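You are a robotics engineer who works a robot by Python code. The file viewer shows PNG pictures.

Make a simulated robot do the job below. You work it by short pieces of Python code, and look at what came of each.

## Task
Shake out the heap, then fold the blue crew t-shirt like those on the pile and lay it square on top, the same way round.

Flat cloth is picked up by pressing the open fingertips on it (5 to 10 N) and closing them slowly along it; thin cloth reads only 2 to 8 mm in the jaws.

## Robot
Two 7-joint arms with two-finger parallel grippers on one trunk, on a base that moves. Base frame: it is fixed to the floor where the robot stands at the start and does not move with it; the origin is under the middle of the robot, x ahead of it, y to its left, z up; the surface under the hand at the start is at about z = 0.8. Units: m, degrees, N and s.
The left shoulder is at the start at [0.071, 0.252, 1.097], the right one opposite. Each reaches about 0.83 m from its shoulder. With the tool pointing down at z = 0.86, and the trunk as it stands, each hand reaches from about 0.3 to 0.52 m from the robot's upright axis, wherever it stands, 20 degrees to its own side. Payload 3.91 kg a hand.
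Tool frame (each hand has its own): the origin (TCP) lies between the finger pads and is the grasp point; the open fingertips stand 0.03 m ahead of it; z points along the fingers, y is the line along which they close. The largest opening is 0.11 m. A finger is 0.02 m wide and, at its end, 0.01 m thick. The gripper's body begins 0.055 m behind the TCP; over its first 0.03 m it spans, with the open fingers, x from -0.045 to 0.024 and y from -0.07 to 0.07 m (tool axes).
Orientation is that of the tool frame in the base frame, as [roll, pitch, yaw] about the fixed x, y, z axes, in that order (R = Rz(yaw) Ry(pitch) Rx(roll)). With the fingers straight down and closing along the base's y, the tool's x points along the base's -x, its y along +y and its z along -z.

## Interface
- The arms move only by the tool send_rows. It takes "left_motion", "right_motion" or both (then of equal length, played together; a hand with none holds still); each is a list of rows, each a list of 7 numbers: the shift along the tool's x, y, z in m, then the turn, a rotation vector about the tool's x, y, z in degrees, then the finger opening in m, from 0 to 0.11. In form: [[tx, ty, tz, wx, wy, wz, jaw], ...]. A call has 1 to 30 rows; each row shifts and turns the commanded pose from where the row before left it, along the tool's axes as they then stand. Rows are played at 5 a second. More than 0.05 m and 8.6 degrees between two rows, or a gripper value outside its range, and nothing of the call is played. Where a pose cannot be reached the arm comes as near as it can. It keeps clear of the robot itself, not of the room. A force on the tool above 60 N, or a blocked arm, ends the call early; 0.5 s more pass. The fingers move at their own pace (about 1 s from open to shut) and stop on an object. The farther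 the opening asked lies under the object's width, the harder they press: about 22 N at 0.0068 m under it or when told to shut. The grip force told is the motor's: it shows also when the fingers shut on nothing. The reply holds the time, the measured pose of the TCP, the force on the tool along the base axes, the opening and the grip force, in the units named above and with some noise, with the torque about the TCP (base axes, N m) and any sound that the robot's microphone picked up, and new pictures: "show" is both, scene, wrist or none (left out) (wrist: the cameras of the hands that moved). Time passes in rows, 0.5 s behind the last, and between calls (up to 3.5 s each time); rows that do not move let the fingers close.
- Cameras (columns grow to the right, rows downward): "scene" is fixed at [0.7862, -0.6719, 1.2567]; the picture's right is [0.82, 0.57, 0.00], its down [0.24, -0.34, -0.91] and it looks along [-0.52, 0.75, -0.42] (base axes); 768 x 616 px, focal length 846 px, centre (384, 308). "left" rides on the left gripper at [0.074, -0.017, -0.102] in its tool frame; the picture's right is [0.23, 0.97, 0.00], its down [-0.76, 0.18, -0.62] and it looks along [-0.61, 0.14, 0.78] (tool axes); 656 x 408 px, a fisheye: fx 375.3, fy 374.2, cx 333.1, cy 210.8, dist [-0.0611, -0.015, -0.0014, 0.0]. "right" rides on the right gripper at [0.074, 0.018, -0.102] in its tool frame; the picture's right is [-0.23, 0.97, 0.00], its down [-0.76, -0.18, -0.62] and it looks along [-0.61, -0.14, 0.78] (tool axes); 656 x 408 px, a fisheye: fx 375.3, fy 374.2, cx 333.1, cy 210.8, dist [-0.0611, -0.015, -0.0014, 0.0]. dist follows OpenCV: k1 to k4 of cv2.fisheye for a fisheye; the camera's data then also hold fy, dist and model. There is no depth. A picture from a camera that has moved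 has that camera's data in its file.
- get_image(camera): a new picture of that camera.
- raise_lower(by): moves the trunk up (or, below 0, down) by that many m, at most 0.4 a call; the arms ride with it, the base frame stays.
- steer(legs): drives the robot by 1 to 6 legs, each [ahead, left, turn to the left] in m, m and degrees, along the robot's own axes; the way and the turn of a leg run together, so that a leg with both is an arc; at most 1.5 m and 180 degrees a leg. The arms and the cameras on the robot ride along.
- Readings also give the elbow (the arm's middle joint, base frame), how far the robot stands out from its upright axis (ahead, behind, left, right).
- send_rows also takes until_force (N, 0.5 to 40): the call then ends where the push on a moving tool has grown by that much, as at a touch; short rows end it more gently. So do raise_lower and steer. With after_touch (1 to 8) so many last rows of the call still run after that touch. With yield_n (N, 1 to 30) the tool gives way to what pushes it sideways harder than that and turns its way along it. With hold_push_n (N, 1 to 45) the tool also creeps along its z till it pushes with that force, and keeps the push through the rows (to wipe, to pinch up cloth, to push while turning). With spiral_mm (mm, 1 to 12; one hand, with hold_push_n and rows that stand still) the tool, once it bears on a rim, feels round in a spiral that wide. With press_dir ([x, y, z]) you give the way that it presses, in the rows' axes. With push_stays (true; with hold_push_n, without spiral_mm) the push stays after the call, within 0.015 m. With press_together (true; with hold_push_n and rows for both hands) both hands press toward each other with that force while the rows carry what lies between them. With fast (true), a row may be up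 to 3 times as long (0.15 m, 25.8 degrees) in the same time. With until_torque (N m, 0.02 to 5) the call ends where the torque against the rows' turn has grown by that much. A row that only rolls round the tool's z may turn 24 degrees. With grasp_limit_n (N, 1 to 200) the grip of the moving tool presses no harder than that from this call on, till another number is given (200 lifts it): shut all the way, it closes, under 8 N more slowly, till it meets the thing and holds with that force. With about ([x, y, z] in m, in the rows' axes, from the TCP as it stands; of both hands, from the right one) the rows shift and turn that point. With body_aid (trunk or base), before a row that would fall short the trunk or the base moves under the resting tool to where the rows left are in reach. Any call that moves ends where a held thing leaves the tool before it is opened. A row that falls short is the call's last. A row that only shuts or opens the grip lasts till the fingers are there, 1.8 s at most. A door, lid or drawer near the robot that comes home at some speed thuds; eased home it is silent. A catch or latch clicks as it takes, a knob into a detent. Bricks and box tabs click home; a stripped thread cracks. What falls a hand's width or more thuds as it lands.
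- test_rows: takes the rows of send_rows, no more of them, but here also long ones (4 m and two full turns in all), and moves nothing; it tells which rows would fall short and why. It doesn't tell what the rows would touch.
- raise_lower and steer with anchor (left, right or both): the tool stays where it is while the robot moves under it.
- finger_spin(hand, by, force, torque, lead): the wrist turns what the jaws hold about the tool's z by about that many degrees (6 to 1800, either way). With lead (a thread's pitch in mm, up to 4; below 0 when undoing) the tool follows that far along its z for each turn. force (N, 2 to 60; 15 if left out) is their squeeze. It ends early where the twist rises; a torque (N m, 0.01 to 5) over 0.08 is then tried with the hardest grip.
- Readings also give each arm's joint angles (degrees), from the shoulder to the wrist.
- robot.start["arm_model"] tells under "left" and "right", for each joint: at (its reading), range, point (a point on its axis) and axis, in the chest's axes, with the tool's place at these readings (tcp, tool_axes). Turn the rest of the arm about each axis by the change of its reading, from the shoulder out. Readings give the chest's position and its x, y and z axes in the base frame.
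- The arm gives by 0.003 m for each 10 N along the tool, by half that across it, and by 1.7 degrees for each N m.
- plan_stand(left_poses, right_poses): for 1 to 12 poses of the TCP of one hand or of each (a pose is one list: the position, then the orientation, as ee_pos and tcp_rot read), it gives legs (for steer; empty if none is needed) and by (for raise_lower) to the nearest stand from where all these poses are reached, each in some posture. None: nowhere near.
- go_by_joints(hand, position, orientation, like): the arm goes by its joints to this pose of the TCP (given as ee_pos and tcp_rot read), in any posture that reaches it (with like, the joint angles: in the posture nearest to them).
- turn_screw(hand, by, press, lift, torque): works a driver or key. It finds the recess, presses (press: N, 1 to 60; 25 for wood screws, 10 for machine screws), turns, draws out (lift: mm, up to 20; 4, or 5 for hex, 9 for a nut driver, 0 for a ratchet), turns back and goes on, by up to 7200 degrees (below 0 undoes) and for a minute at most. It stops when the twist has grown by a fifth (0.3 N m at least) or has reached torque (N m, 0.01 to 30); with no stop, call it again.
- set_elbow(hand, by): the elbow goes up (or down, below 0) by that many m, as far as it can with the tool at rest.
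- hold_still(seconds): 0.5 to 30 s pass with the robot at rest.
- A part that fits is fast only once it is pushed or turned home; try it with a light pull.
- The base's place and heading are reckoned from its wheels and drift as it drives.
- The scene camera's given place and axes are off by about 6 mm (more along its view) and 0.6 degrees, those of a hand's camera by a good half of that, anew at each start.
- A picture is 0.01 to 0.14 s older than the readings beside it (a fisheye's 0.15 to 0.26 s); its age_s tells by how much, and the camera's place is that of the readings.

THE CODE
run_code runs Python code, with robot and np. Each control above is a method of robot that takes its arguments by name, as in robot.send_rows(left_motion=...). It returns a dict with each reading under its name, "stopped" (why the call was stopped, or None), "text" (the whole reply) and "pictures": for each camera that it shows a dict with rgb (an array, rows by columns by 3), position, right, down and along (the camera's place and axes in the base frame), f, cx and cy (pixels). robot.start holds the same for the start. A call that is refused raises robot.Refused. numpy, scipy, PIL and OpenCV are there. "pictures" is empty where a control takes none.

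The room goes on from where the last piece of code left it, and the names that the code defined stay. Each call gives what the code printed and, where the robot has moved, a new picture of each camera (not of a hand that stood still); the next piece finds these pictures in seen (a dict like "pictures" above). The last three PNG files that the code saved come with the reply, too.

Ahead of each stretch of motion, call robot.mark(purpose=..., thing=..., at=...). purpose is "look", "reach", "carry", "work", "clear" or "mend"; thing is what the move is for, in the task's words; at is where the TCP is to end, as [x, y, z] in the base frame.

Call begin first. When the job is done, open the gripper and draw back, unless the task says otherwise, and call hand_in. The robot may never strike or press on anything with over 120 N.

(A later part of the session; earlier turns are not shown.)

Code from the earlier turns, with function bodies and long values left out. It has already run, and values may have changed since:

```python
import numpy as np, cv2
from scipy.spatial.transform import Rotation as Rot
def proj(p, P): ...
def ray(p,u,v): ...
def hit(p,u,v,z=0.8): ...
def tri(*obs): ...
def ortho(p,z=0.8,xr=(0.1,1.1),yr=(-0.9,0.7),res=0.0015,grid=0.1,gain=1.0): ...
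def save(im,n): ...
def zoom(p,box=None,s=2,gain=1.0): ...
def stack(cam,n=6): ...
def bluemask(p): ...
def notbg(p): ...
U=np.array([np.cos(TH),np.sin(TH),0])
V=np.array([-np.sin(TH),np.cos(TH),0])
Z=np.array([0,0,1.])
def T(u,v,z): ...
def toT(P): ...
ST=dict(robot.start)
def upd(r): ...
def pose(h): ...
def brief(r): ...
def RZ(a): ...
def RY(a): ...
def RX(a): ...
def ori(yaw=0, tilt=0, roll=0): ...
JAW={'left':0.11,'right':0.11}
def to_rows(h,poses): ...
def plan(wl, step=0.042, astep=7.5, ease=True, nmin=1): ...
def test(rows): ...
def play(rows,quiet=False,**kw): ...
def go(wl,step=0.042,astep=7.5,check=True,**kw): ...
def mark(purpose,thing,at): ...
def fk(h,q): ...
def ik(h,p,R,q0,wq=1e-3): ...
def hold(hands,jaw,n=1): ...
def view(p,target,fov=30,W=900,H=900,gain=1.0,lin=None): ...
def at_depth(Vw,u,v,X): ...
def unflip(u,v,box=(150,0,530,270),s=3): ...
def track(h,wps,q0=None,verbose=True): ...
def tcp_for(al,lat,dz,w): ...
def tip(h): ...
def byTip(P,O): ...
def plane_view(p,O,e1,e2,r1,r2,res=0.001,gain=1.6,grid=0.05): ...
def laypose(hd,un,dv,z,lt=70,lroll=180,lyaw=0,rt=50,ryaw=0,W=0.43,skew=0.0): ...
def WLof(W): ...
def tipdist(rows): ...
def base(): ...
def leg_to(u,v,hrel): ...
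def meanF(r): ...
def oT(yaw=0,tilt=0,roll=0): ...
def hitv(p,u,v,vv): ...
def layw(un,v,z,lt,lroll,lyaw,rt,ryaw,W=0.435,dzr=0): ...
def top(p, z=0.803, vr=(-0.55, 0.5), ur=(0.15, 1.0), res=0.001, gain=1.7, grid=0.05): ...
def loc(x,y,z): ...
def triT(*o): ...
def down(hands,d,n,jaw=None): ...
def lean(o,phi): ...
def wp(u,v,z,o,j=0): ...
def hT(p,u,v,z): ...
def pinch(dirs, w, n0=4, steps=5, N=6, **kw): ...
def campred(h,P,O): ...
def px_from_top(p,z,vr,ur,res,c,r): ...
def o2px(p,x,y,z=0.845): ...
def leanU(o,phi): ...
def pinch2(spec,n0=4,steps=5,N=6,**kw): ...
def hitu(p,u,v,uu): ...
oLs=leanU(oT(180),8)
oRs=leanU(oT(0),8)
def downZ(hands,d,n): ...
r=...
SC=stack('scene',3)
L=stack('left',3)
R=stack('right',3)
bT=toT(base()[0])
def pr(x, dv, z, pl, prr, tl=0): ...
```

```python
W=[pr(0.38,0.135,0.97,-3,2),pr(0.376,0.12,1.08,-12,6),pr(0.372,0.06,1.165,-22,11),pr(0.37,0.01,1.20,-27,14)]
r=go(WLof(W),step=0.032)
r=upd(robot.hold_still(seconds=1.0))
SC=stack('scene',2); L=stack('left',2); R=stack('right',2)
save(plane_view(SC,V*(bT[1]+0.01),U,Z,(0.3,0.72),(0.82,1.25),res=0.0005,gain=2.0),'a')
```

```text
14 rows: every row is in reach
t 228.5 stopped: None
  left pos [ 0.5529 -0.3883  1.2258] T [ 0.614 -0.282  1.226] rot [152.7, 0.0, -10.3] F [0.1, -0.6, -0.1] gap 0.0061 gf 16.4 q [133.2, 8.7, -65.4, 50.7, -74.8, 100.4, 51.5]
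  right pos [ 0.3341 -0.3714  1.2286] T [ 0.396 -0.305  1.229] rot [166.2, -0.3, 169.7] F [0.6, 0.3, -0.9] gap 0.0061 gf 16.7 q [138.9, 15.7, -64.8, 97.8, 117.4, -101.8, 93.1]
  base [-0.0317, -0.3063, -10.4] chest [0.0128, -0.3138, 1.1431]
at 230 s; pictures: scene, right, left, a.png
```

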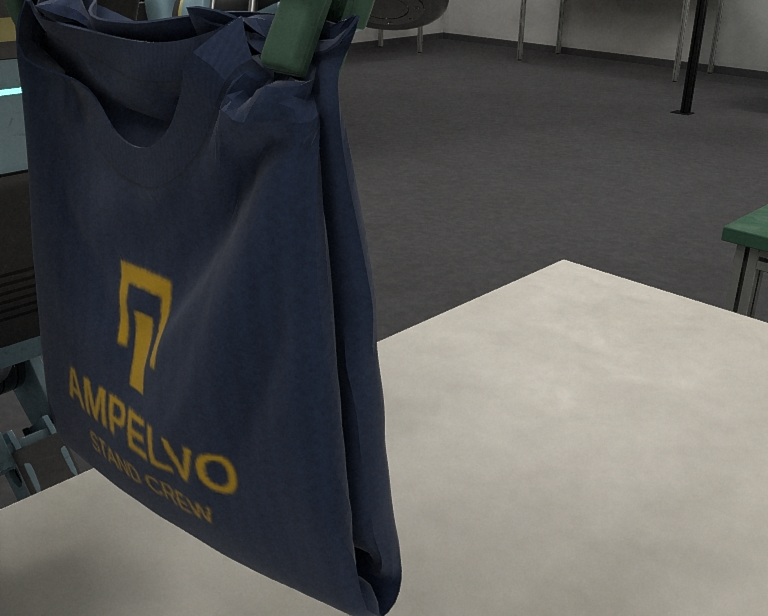

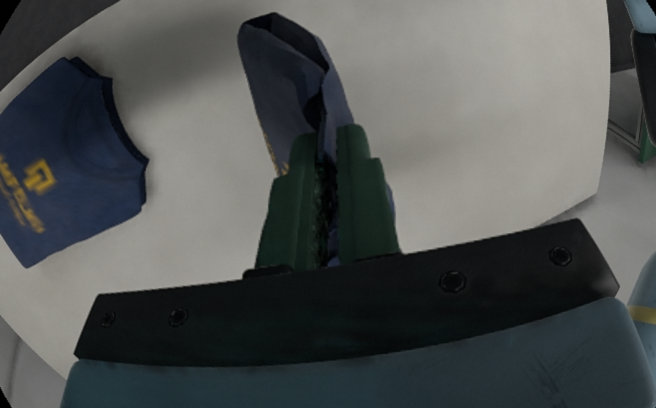

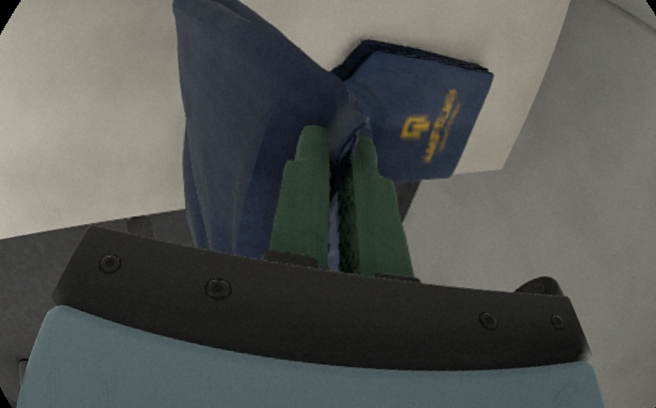

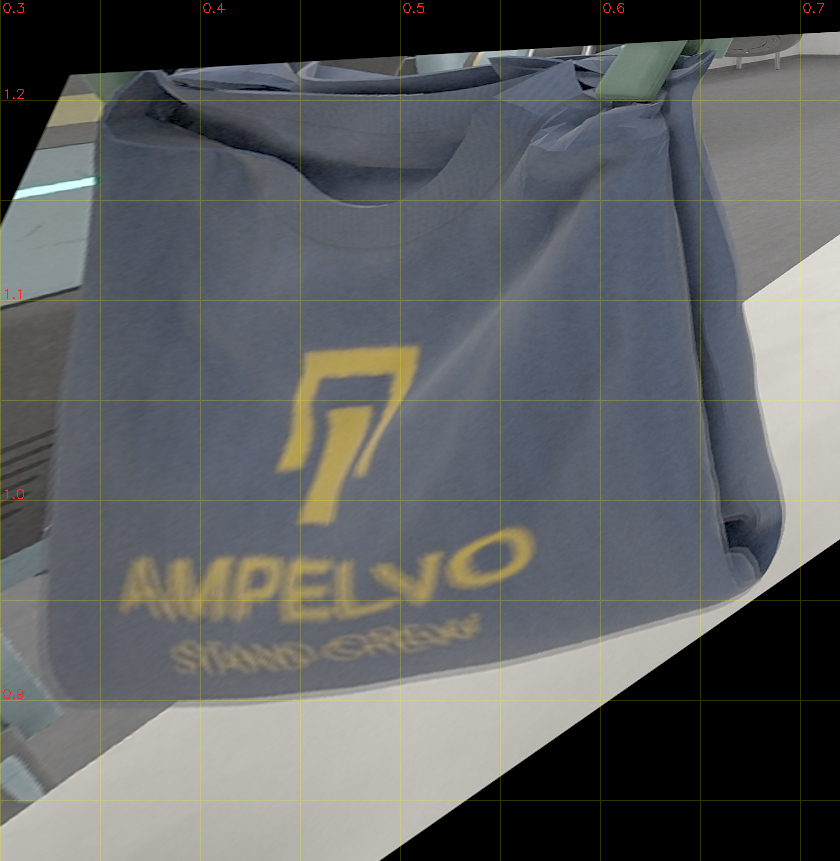

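```python
L=stack('left',4); R=stack('right',4); SC=stack('scene',2)
a=top(L,z=0.86,vr=(-0.95,-0.2),ur=(0.2,0.7),res=0.001); b_=top(R,z=0.86,vr=(-0.95,-0.2),ur=(0.2,0.7),res=0.001); save(np.hstack([a,b_]),'a')
print('far bottom',triT((L,493,73),(R,27,267)))
print('fold corners of mine',hT(R,243,22,0.92),hT(R,275,13,0.92),hT(L,175,5,0.92))
print(toT(tip('left')),toT(tip('right')))
save(plane_view(SC,V*(bT[1]+0.01),U,Z,(0.3,0.72),(0.82,1.25),res=0.0006,gain=2.0),'b')
```

```text
far bottom (array([ 0.574, -0.878,  0.852]), [0.0066, 0.0066])
fold corners of mine [ 0.358 -0.32   0.92 ] [ 0.36  -0.285  0.92 ] [ 0.629 -0.254  0.92 ]
[ 0.614  -0.2957  1.1991] [ 0.3953 -0.2984  1.1993]
at 230 s; pictures: a.png, b.png
```

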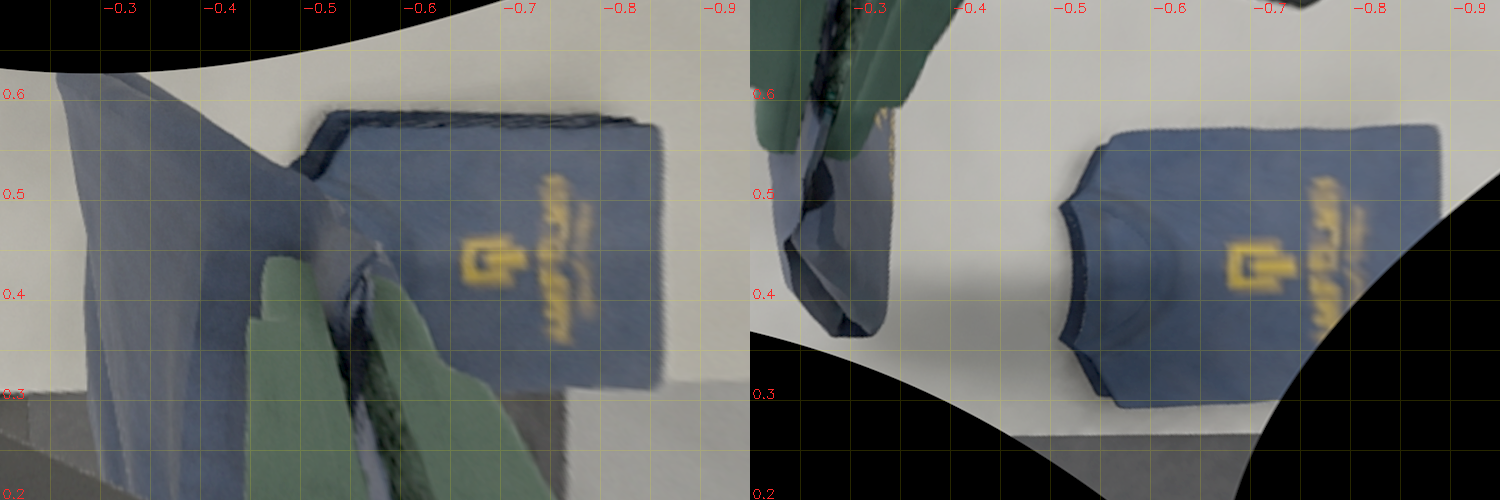

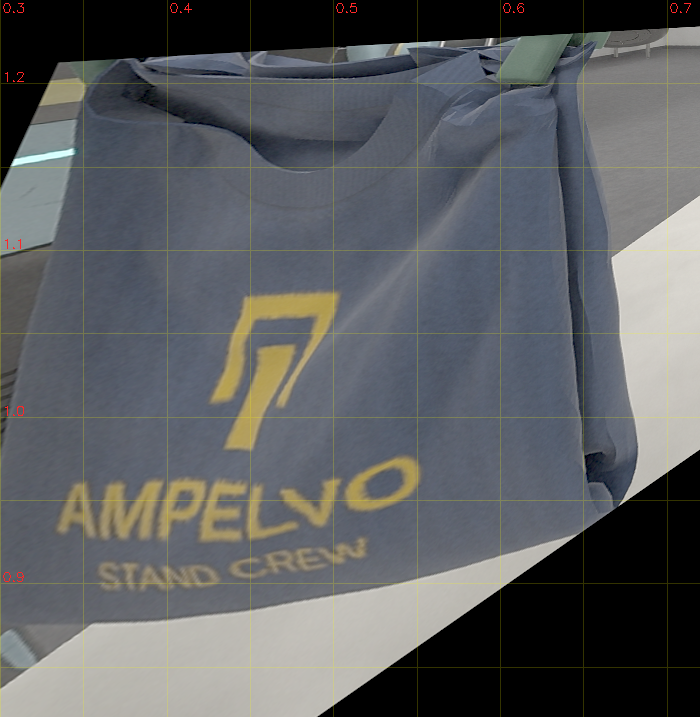

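```python
b=toT(base()[0])
r=upd(robot.steer(legs=[leg_to(b[0]-0.064,b[1]-0.56,0)])); brief(r)
r=upd(robot.hold_still(seconds=2.0))
L=stack('left',2); R=stack('right',2)
print(toT(tip('left')),toT(tip('right')),toT(base()[0]))
a=top(L,z=0.862,vr=(-1.05,-0.45),ur=(0.2,0.7),res=0.0008); b_=top(R,z=0.862,vr=(-1.05,-0.45),ur=(0.2,0.7),res=0.0008); save(np.hstack([a,b_]),'a')
```

```text
t 236.1 stopped: None
  left pos [ 0.3883 -0.9257  1.2257] T [ 0.549 -0.84   1.226] rot [152.7, -0.1, -10.7] F [0.0, -0.6, 0.0] gap 0.0061 gf 15.9 q [133.2, 8.8, -65.4, 50.8, -74.8, 100.3, 51.5]
  right pos [ 0.1689 -0.9076  1.2285] T [ 0.33  -0.862  1.228] rot [165.9, 0.0, 169.4] F [0.6, 0.4, -1.0] gap 0.0061 gf 16.6 q [138.8, 15.8, -64.7, 98.3, 117.1, -101.5, 93.3]
  base [-0.197, -0.8382, -10.9] chest [-0.1516, -0.8479, 1.1432]
[ 0.549  -0.854   1.1989] [ 0.3301 -0.8547  1.1993] [-0.0424 -0.8601  0.    ]
at 238 s; pictures: scene, right, left, a.png
```

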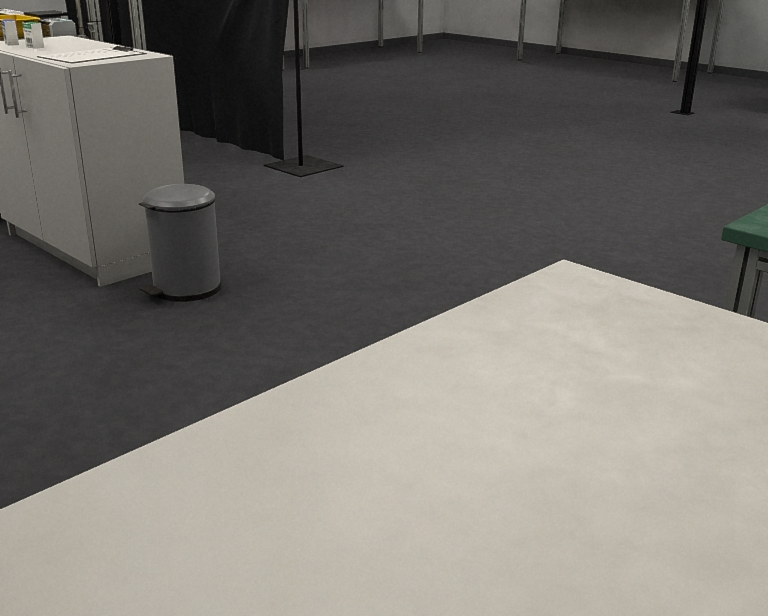

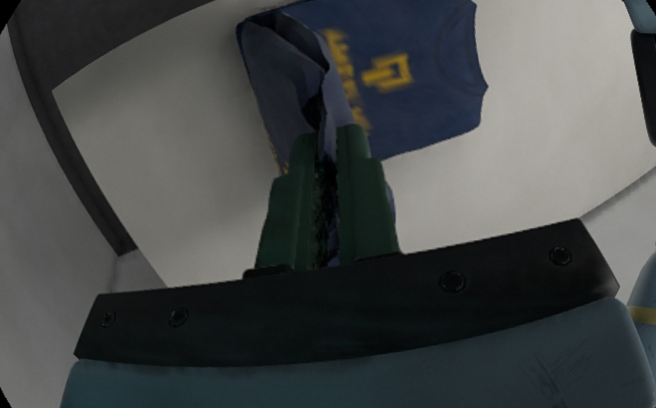

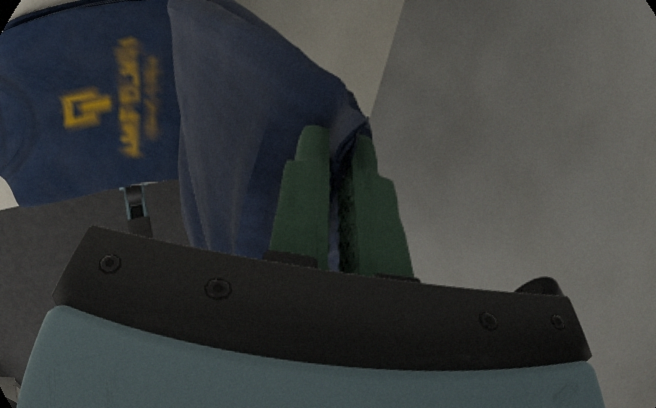

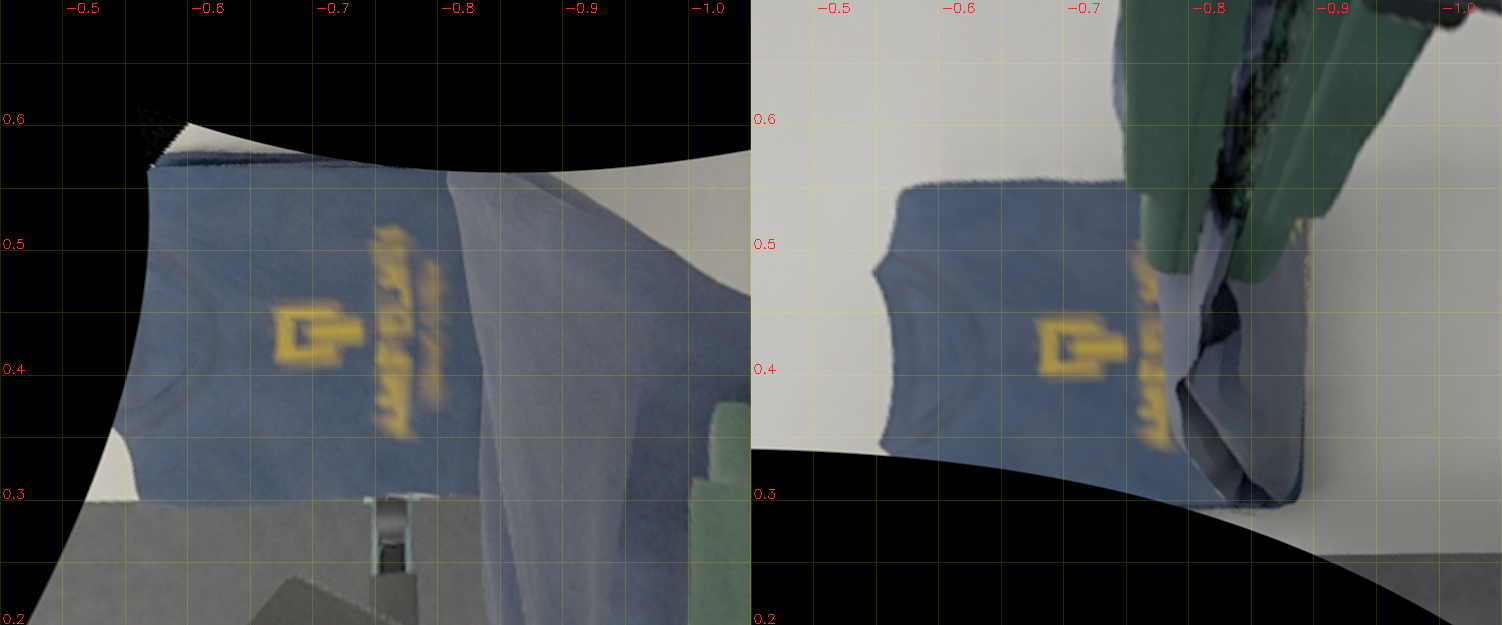

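```python
def two(uc,vl,vr,z,pl,prr,sep=0.22): return wp(uc+sep/2,vl,z,leanU(oT(180),pl)),wp(uc-sep/2,vr,z,leanU(oT(0),prr))
W0=[two(0.44,-0.886,-0.872,1.168,-27,12),two(0.44,-0.884,-0.870,1.148,-27,10)]
W1=[two(0.439,-0.842,-0.833,1.125,-27,6),two(0.436,-0.77,-0.767,1.075,-27,2),two(0.433,-0.725,-0.725,1.04,-27,0)]
if test(plan(WLof(W0+W1))):
    r=go(WLof(W0),step=0.007,quiet=True,show='wrist')
    save(np.hstack([top(r['pictures'][h],z=0.87,vr=(-1.0,-0.6),ur=(0.2,0.65),res=0.0008) for h in('left','right')]),'a')
    r=go(WLof(W1),step=0.018)
    L=stack('left',3); R=stack('right',3)
    save(np.hstack([top(p,z=0.875,vr=(-0.98,-0.48),ur=(0.2,0.65),res=0.0008) for p in(L,R)]),'b')
```

```text
8 rows: every row is in reach
12 rows: every row is in reach
13 rows: every row is in reach
t 244.9 stopped: None
  left pos [ 0.4057 -0.7978  1.0679] T [ 0.543 -0.711  1.068] rot [153.2, 0.0, -10.5] F [0.1, -0.7, 0.3] gap 0.0061 gf 15.5 q [114.2, 34.4, -66.7, 79.8, -77.6, 91.5, 47.8]
  right pos [ 0.1868 -0.7717  1.0701] T [ 0.323 -0.725  1.07 ] rot [-179.9, 0.4, 169.7] F [0.1, -0.2, -0.7] gap 0.0061 gf 16.8 q [131.7, -9.6, -82.0, 86.5, 103.8, -96.3, 97.3]
  base [-0.197, -0.8383, -10.9] chest [-0.1515, -0.8479, 1.1431]
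at 245 s; pictures: scene, right, left, a.png, b.png
```

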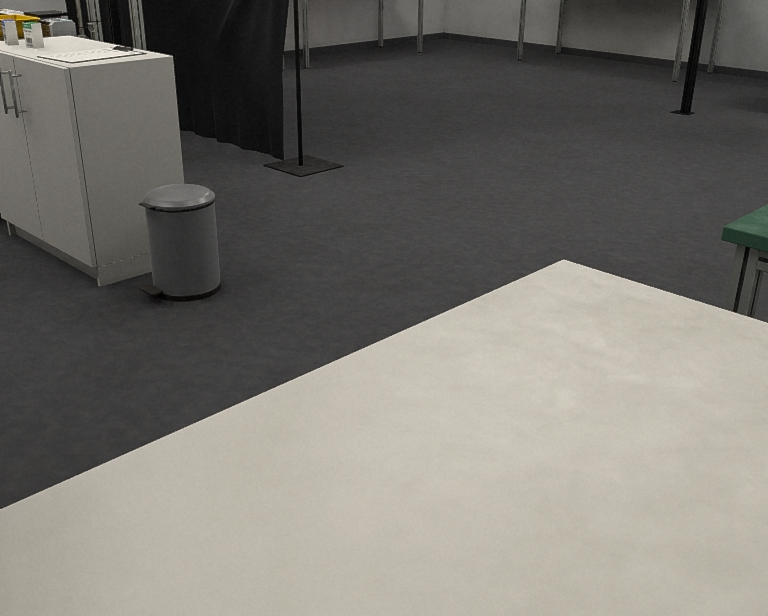

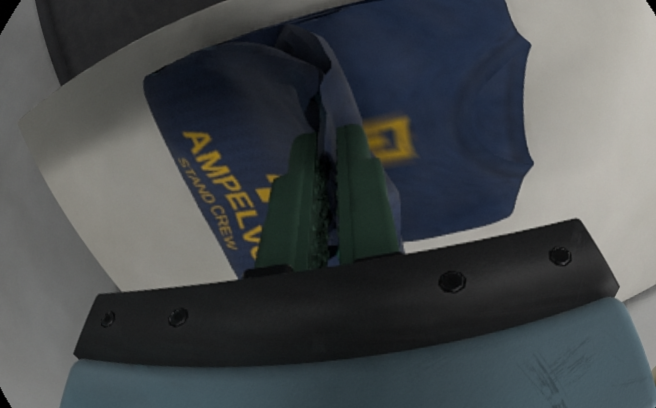

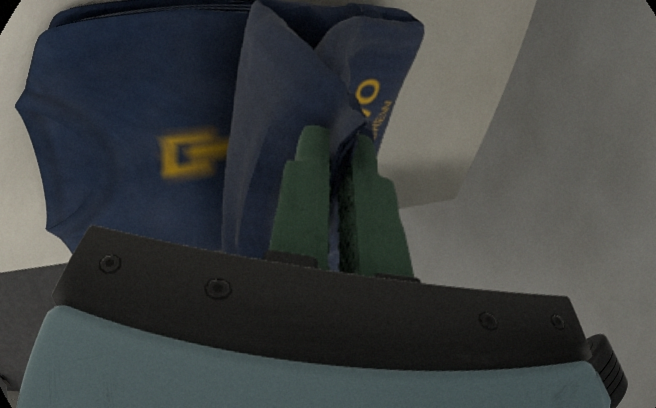

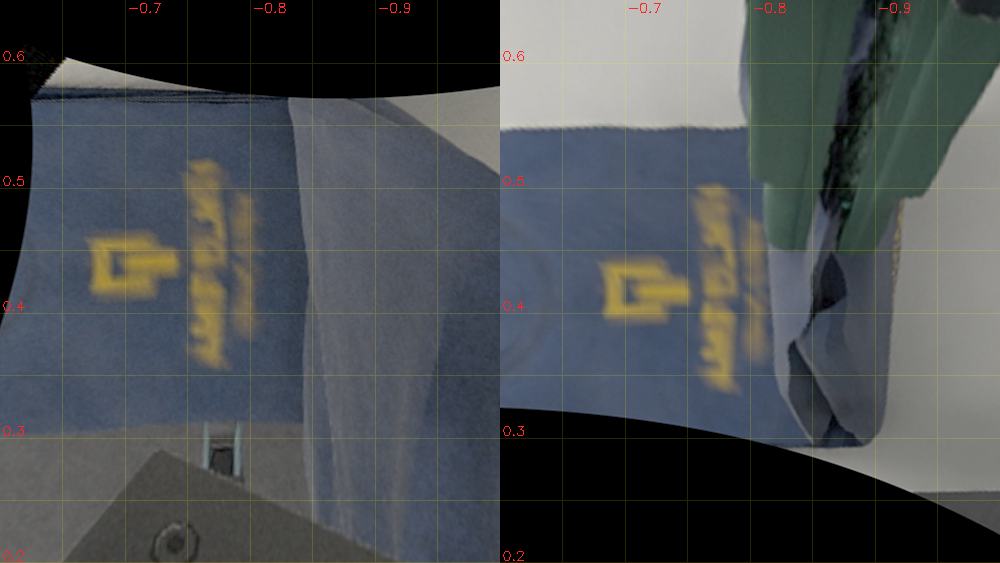

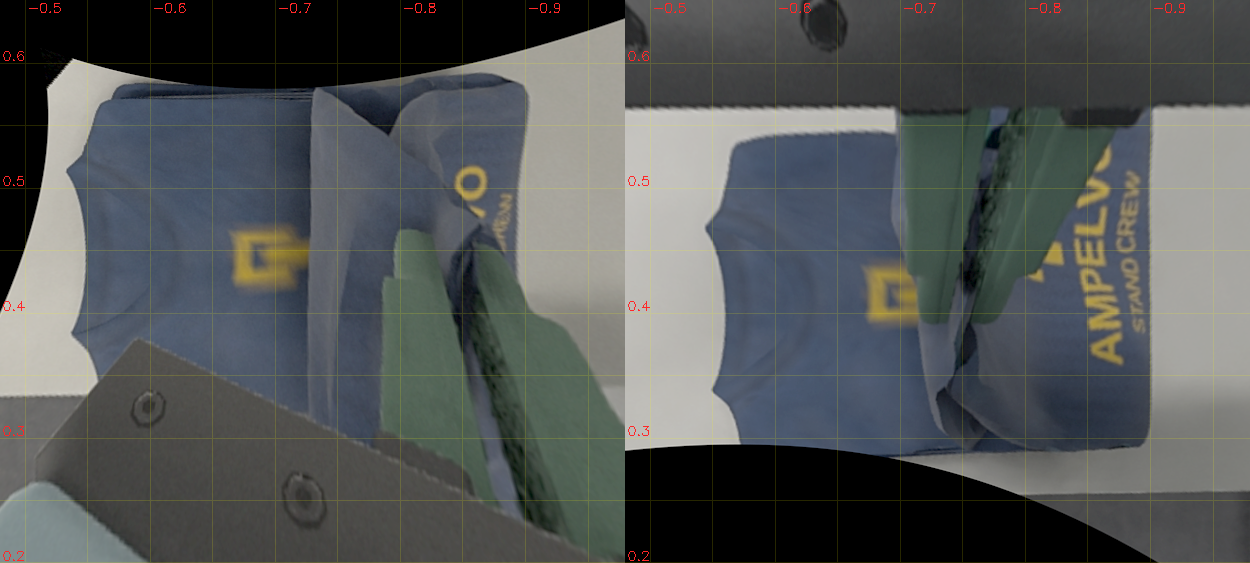

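```python
b=toT(base()[0])
r=upd(robot.steer(legs=[leg_to(b[0],b[1]+0.175,-0.5)],anchor='both')); brief(r)
print(toT(tip('left')),toT(tip('right')),toT(base()[0]))
W2=[two(0.43,-0.665,-0.668,0.995,-30,-6),two(0.427,-0.618,-0.623,0.945,-33,-14),two(0.425,-0.592,-0.598,0.905,-35,-20)]
if not r['stopped']:
    r=go(WLof(W2),step=0.016)
    L=stack('left',4); R=stack('right',4)
    save(np.hstack([top(p,z=0.875,vr=(-0.95,-0.45),ur=(0.2,0.65),res=0.0008) for p in(L,R)]),'b')
```

```text
t 249.4 stopped: None
  left pos [ 0.4045 -0.7996  1.0675] T [ 0.542 -0.713  1.068] rot [153.2, 0.0, -10.6] F [0.1, -0.7, 0.6] gap 0.0061 gf 15.8 q [117.0, 11.3, -70.4, 68.2, -82.8, 85.6, 57.8]
  right pos [ 0.1853 -0.7725  1.0701] T [ 0.322 -0.726  1.07 ] rot [-179.7, 0.2, 169.8] F [0.8, 0.1, -0.6] gap 0.0061 gf 16.5 q [128.8, 20.2, -79.1, 115.8, 106.6, -98.7, 97.3]
  base [-0.1711, -0.6708, -11.0] chest [-0.1214, -0.6766, 1.144]
[ 0.5422 -0.727   1.0407] [ 0.3218 -0.7265  1.0401] [-0.0472 -0.6907  0.    ]
14 rows: every row is in reach
t 252.9 stopped: None
  left pos [ 0.4226 -0.6618  0.9296] T [ 0.535 -0.575  0.93 ] rot [145.0, 0.0, -10.4] F [0.1, -0.8, 0.7] gap 0.0061 gf 16.5 q [97.2, 34.9, -67.8, 83.9, -82.3, 73.7, 43.2]
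  right pos [ 0.2032 -0.635   0.9332] T [ 0.314 -0.588  0.933] rot [-160.2, 0.2, 169.6] F [0.1, -0.1, -0.4] gap 0.0061 gf 15.8 q [121.2, -14.8, -97.9, 85.4, 98.0, -101.0, 99.2]
  base [-0.171, -0.6708, -11.0] chest [-0.1217, -0.6766, 1.1446]
at 253 s; pictures: scene, right, left, b.png
```

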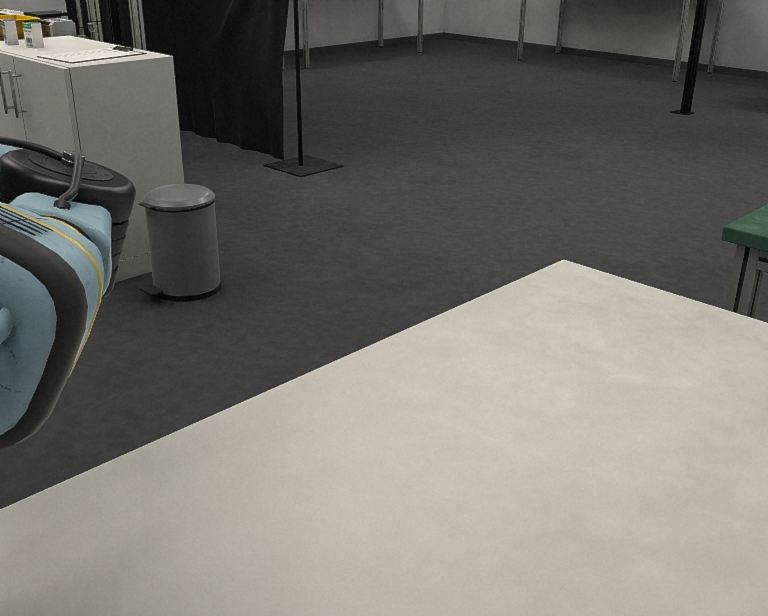

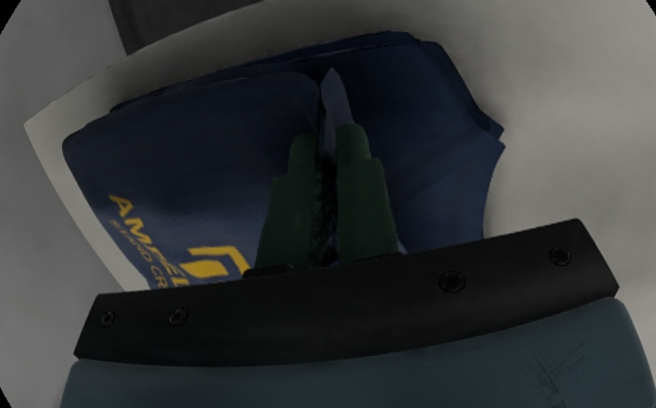

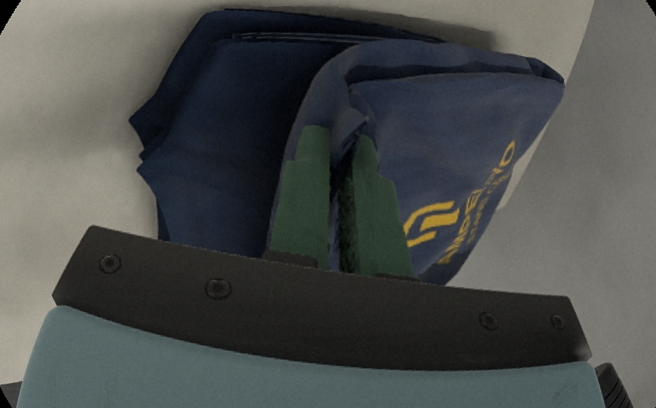

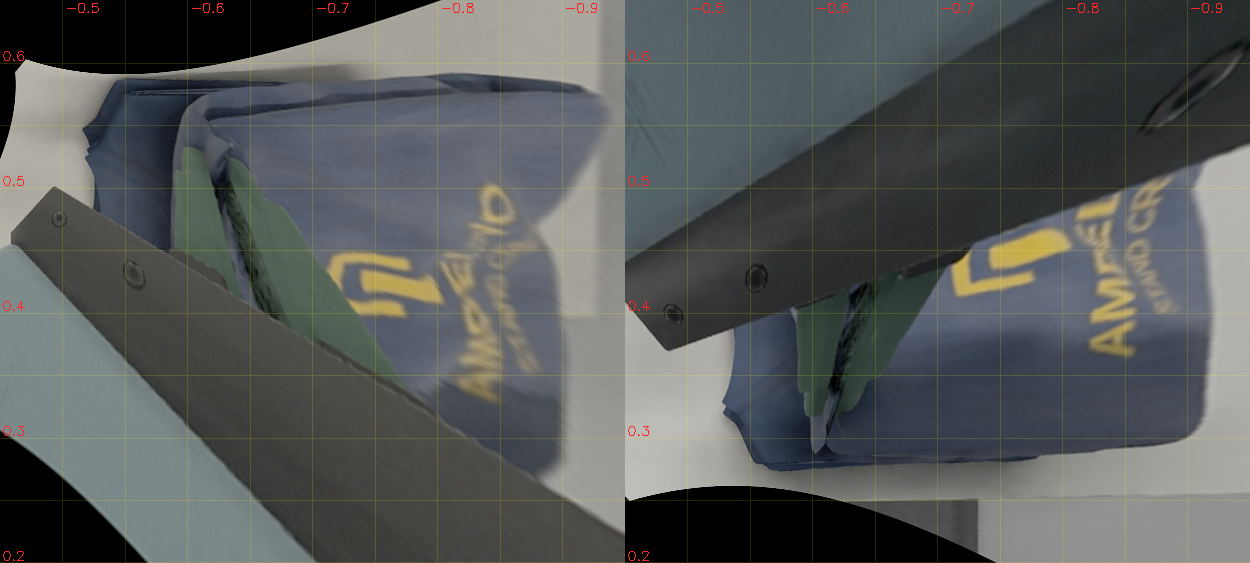

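```python
def twoj(uc,vl,vr,z,pl,prr,j): a,b=two(uc,vl,vr,z,pl,prr); return (a[0],a[1],j),(b[0],b[1],j)
Wa=[two(0.424,-0.573,-0.58,0.883,-37,-20)]
Wb=[twoj(0.424,-0.552,-0.559,0.882,-34,-14,0.026),twoj(0.424,-0.528,-0.535,0.883,-28,-5,0.026),twoj(0.424,-0.515,-0.522,0.905,-20,0,0.026)]
if test(plan(WLof(Wa+Wb),step=0.015)):
    r=go(WLof(Wa),step=0.01,check=False)
    mark('clear','folded t-shirt: let go on the pile',T(0.33,-0.62,1.12))
    r=play({h:[[0,0,0,0,0,0,0.026]] for h in('left','right')},quiet=True)
    r=go(WLof(Wb),step=0.013,check=False,quiet=True)
    r=go({'left':[wp(0.55,-0.53,0.99,leanU(oT(180),-20),0.026),wp(0.53,-0.56,1.10,leanU(oT(180),-20),0.026)],'right':[wp(0.325,-0.56,0.99,oT(0),0.026),wp(0.335,-0.70,1.10,oT(0),0.026)]},step=0.035)
    L=stack('left',5); R=stack('right',5)
    save(np.hstack([top(p,z=0.875,vr=(-0.95,-0.45),ur=(0.2,0.65),res=0.0008) for p in(L,R)]),'b')
```

```text
8 rows: every row is in reach
t 255.3 stopped: None
  left pos [ 0.4246 -0.642   0.9071] T [ 0.534 -0.555  0.907] rot [143.0, 0.2, -10.5] F [0.3, -1.3, 1.5] gap 0.0061 gf 15.9 q [94.1, 37.5, -66.8, 83.6, -80.7, 72.0, 38.8]
  right pos [ 0.2064 -0.6176  0.9113] T [ 0.314 -0.57   0.911] rot [-159.7, 0.1, 169.6] F [0.3, -0.5, -0.1] gap 0.0061 gf 16.4 q [111.1, -17.7, -92.4, 80.3, 87.2, -108.6, 98.1]
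  base [-0.171, -0.6708, -11.0] chest [-0.1211, -0.6768, 1.1431]
10 rows: every row is in reach
t 260.4 stopped: None
  left pos [ 0.4219 -0.6376  1.128 ] T [ 0.53  -0.551  1.128] rot [160.3, -0.1, -10.3] F [0.1, -0.2, 0.4] gap 0.0262 gf 0.0 q [122.0, 29.4, -66.9, 77.1, -78.5, 100.5, 53.0]
  right pos [ 0.2027 -0.7489  1.13  ] T [ 0.335 -0.7    1.13 ] rot [-179.9, 0.3, 169.6] F [0.3, 0.1, -0.1] gap 0.0262 gf 0.0 q [135.2, 14.8, -76.5, 105.1, 111.9, -102.3, 94.3]
  base [-0.1711, -0.6707, -11.0] chest [-0.1216, -0.6765, 1.1439]
at 260 s; pictures: scene, right, left, b.png
```

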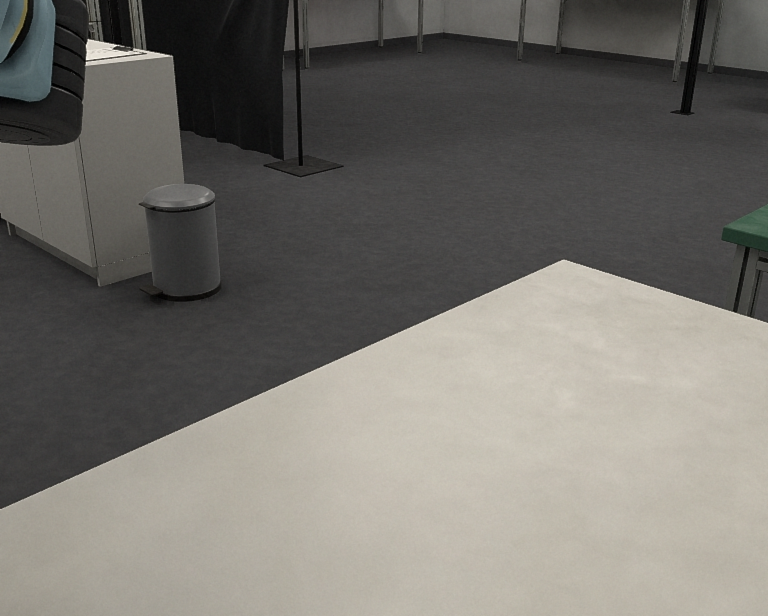

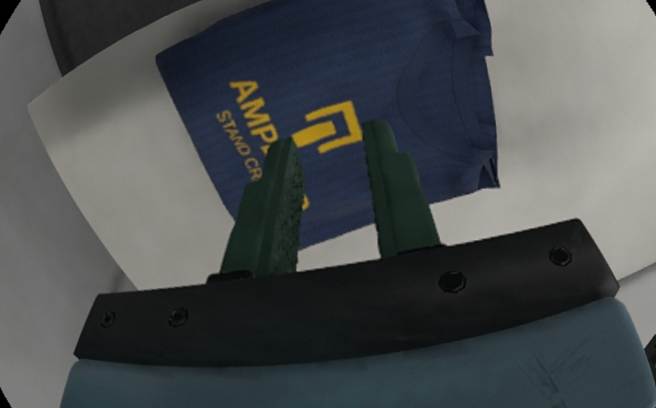

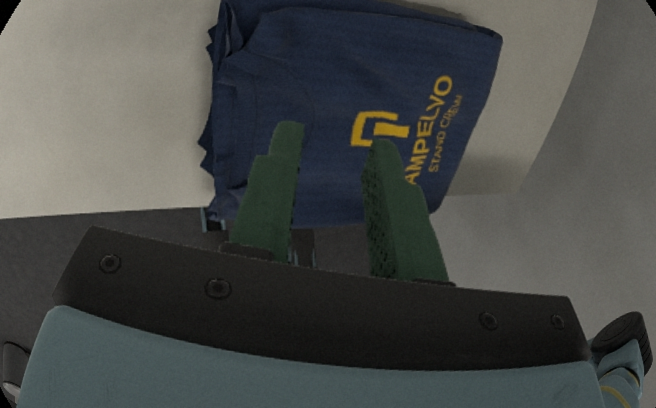

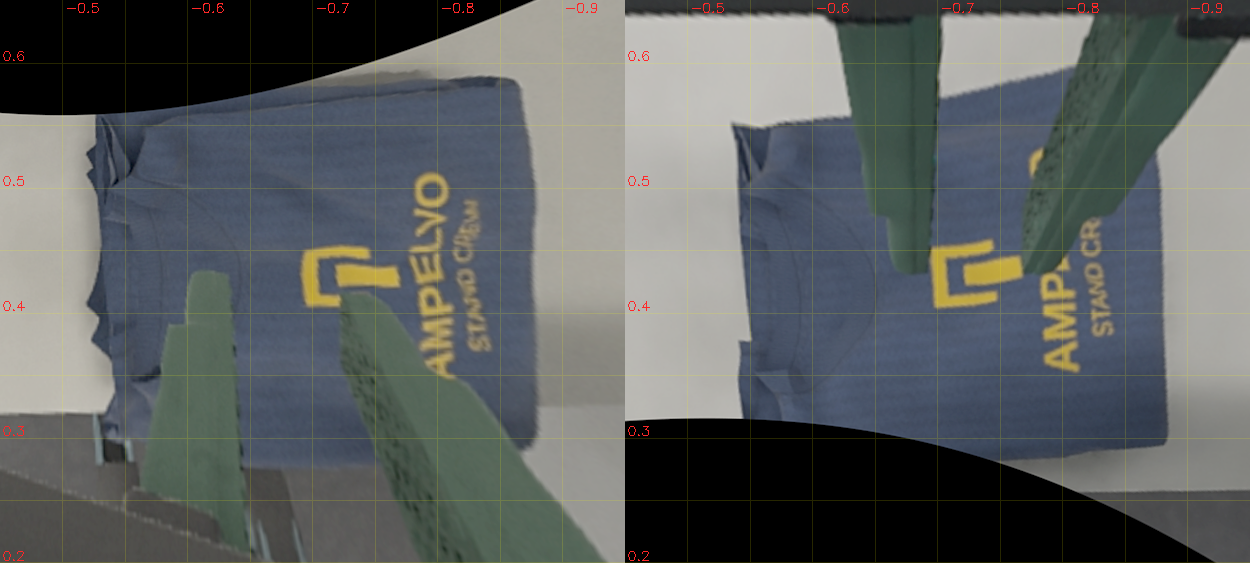

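```python
L=stack('left',16); R=stack('right',16); LF,RF=L,R
print('logo top far',triT((L,354,116),(R,361,141)) )
def ray_px(p,z,vr,ur,res,c,r): return px_from_top(p,z,vr,ur,res,c,r)
args=(0.875,(-0.95,-0.45),(0.2,0.65),0.0008)
for nm,a,b in[('logo top far',(302,250),(931-625,248)),('logo top near',(307,306),(935-625,307)),('logo foot',(398,275),(1021-625,267)),('A',(445,378),(1075-625,372)),('S',(485,350),(1105-625,335)),('near fold corner',(538,443),(1166-625,442)),('far hem corner',(97,117),(733-625,124)),('neck low',(212,275),(848-625,290))]:
    print(nm,triT((L,*ray_px(L,*args,*a)),(R,*ray_px(R,*args,*b))))
save(np.hstack([zoom(R,(380,0,530,210),4.5,2.1),zoom(L,(180,0,330,210),4.5,2.1)]),'a')
save(zoom(L,(200,0,520,110),4,2.1),'b')
```

```text
logo top far (array([ 0.448, -0.691,  0.88 ]), [0.0054, 0.0054])
logo top far (array([ 0.451, -0.693,  0.875]), [0.0017, 0.0017])
logo top near (array([ 0.405, -0.697,  0.873]), [0.0008, 0.0008])
logo foot (array([ 0.433, -0.765,  0.881]), [0.0008, 0.0008])
A (array([ 0.35 , -0.806,  0.878]), [0.0026, 0.0026])
S (array([ 0.378, -0.828,  0.886]), [0.001, 0.001])
near fold corner (array([ 0.296, -0.881,  0.875]), [0.0011, 0.0011])
far hem corner (array([ 0.556, -0.531,  0.867]), [0.0026, 0.0026])
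neck low (array([ 0.424, -0.625,  0.861]), [0.0011, 0.0011])
at 260 s; pictures: a.png, b.png
```

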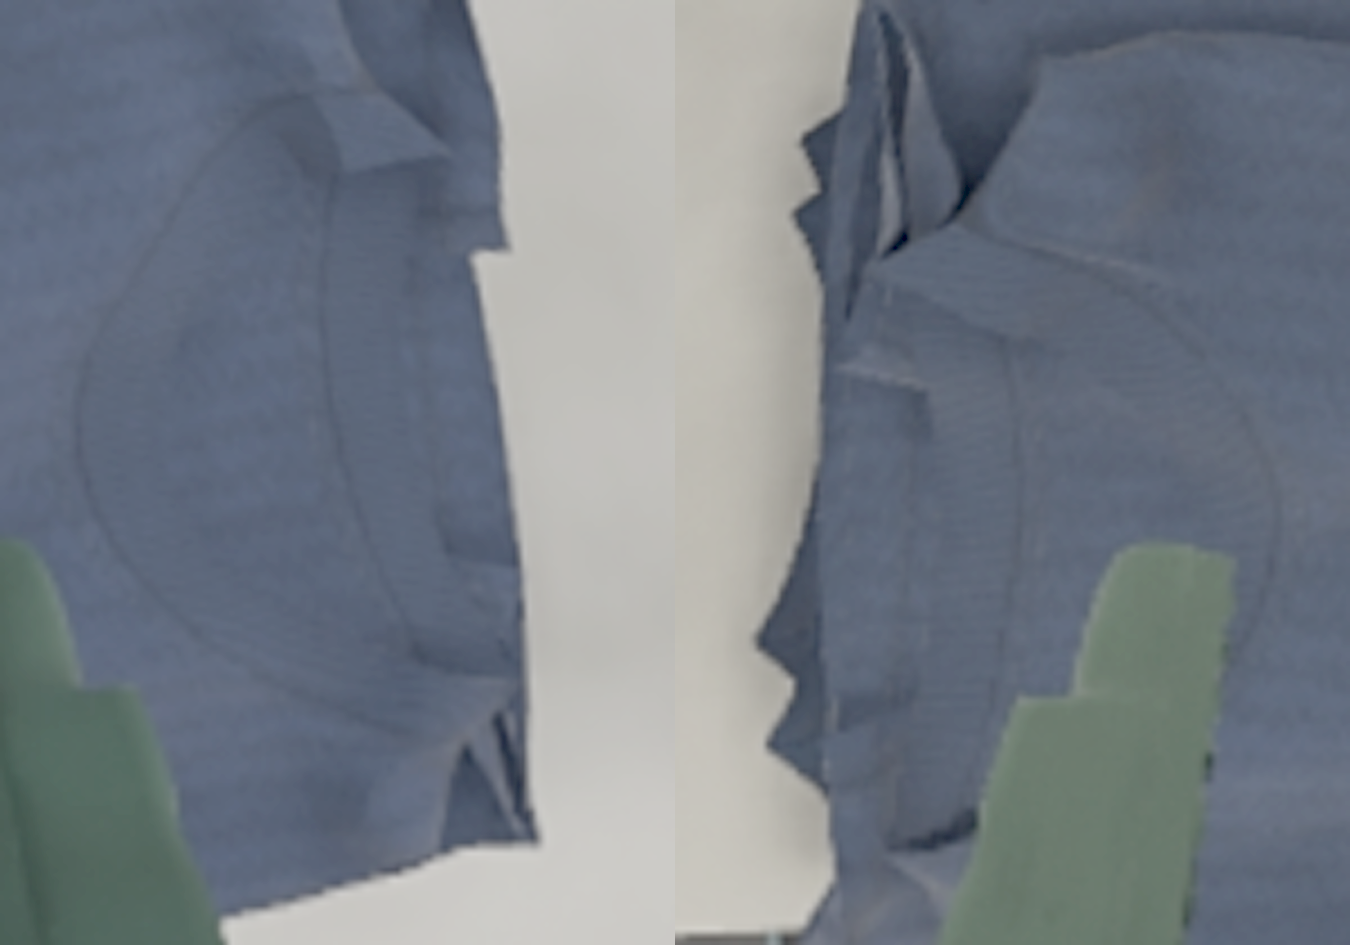

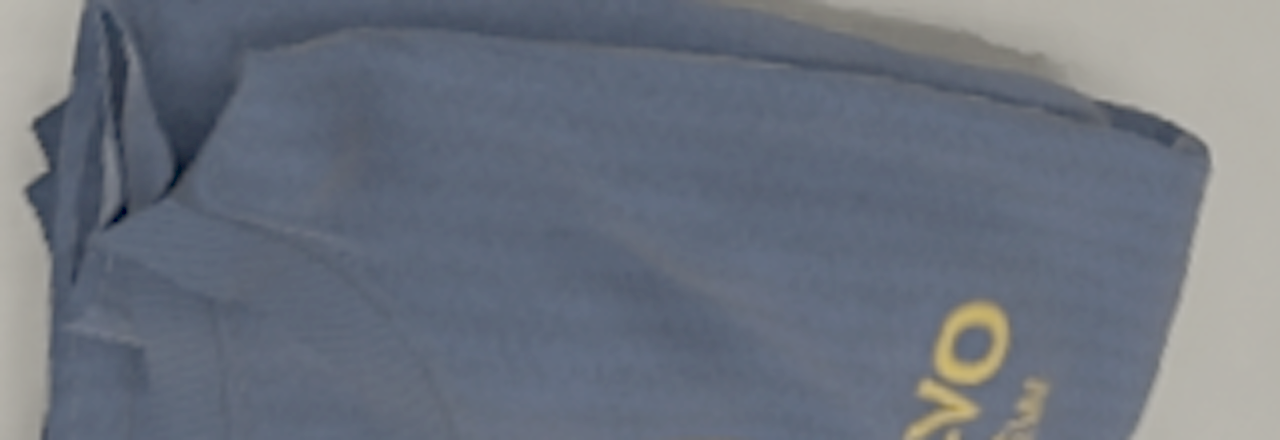

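```python
mark('clear','hands away from the pile',T(0.31,-0.83,1.19))
r=go({'left':[wp(0.53,-0.50,1.16,leanU(oT(180),-22),0.11)],'right':[wp(0.31,-0.83,1.16,leanU(oT(0),8),0.11)]},step=0.03)
r=upd(robot.hold_still(seconds=2.0))
L=stack('left',8); R=stack('right',8)
ims=[]
for p in(L,R):
    im=top(p,z=0.875,vr=(-0.95,-0.45),ur=(0.2,0.65),res=0.0008)
    P=[(0.29,-0.567),(0.348,-0.533),(0.493,-0.533),(0.558,-0.563),(0.567,-0.88),(0.297,-0.888)]
    cv2.polylines(im,[np.array([[(-0.45-v)/0.0008,(0.65-u)/0.0008] for u,v in P]).astype(np.int32)],True,(255,60,60),1); ims.append(im)
save(np.hstack(ims),'a')
```

```text
7 rows: every row is in reach
t 262.2 stopped: None
  left pos [ 0.4333 -0.576   1.1877] T [ 0.53  -0.488  1.188] rot [157.9, -0.2, -10.3] F [0.4, -0.6, 0.7] gap 0.1101 gf 0.1 q [129.2, 34.3, -67.9, 70.8, -72.1, 105.4, 46.2]
  right pos [ 0.154 -0.876  1.19 ] T [ 0.31  -0.834  1.19 ] rot [172.2, 0.0, 169.6] F [0.1, 0.3, -0.4] gap 0.1101 gf 0.1 q [139.8, 40.5, -69.4, 116.6, 124.2, -103.9, 85.7]
  base [-0.171, -0.6707, -11.0] chest [-0.1215, -0.6765, 1.1437]
at 264 s; pictures: scene, right, left, a.png
```

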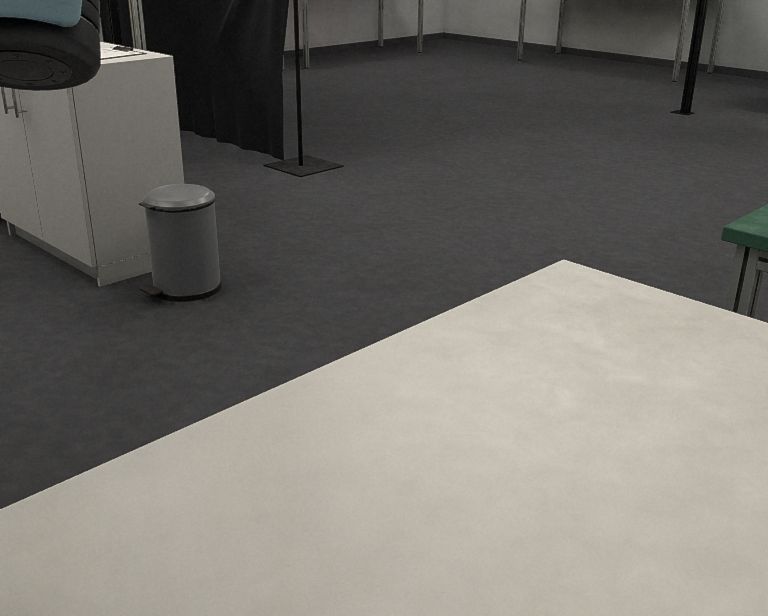

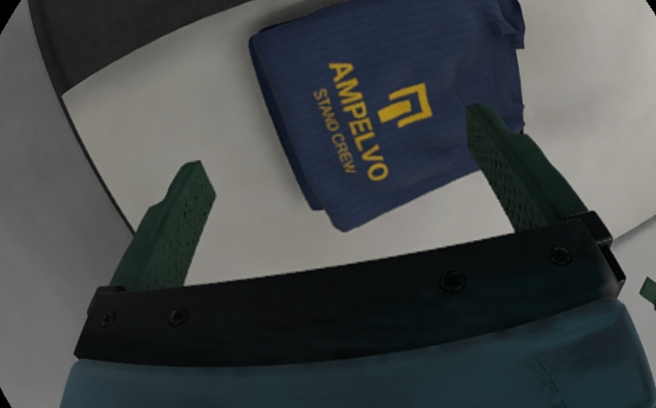

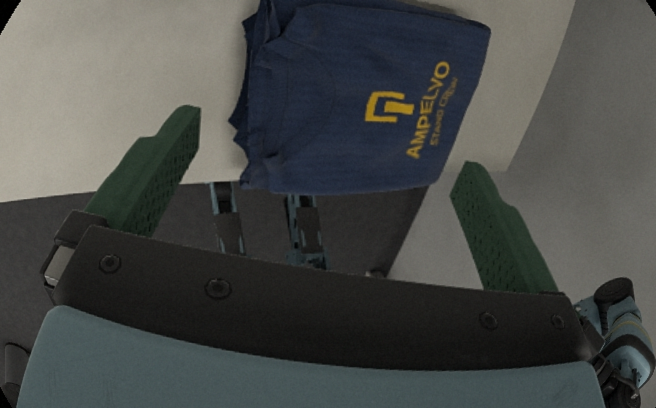

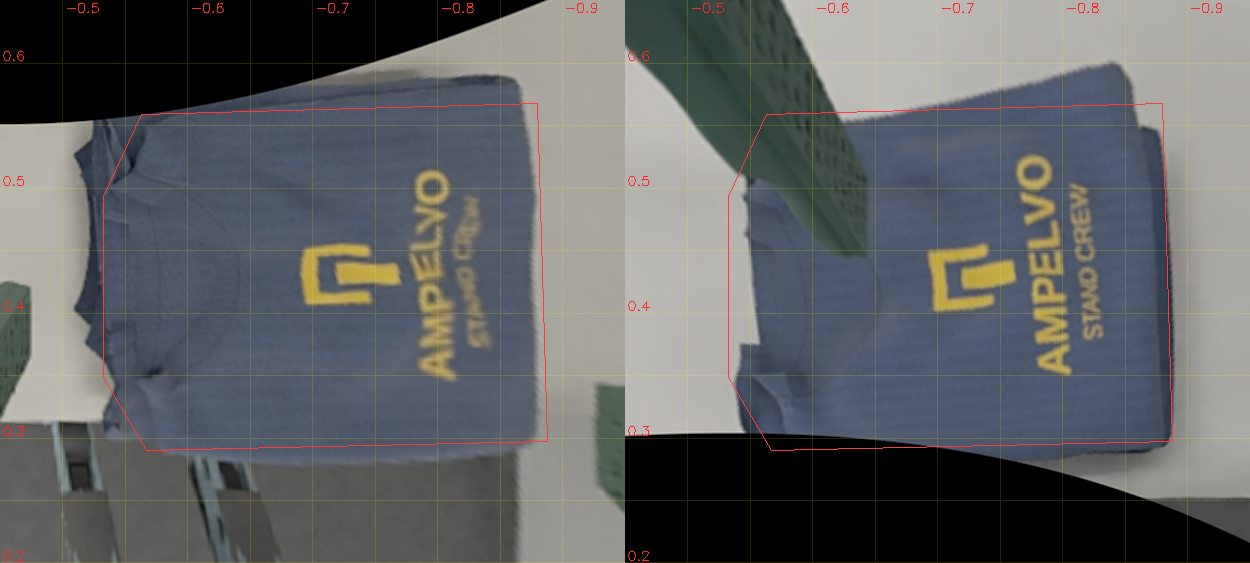

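```python
print('far fold corner',triT((L,489,26),(R,343,231)))
print('near fold corner',triT((L,441,178),(R,255,38)))
print('pile far end corner',hT(R,312,209,0.86),' table corner',hT(R,62,94,0.8),hT(L,508,172,0.8))
d=np.abs(stack('right',8)['rgb'].astype(float)-R['rgb'])[0:240,240:530]; print('change since last picture',d.mean())
```

```text
far fold corner (array([ 0.59 , -0.844,  0.886]), [0.0015, 0.0015])
near fold corner (array([ 0.301, -0.881,  0.875]), [0.0058, 0.0058])
pile far end corner [ 0.555 -0.878  0.86 ]  table corner [ 0.258 -1.201  0.8  ] [ 0.265 -1.199  0.8  ]
change since last picture 1.9493007662835249
at 264 s; pictures: none, as the robot has not moved
```

Request:
hand_in()

```text
Handed in.
```

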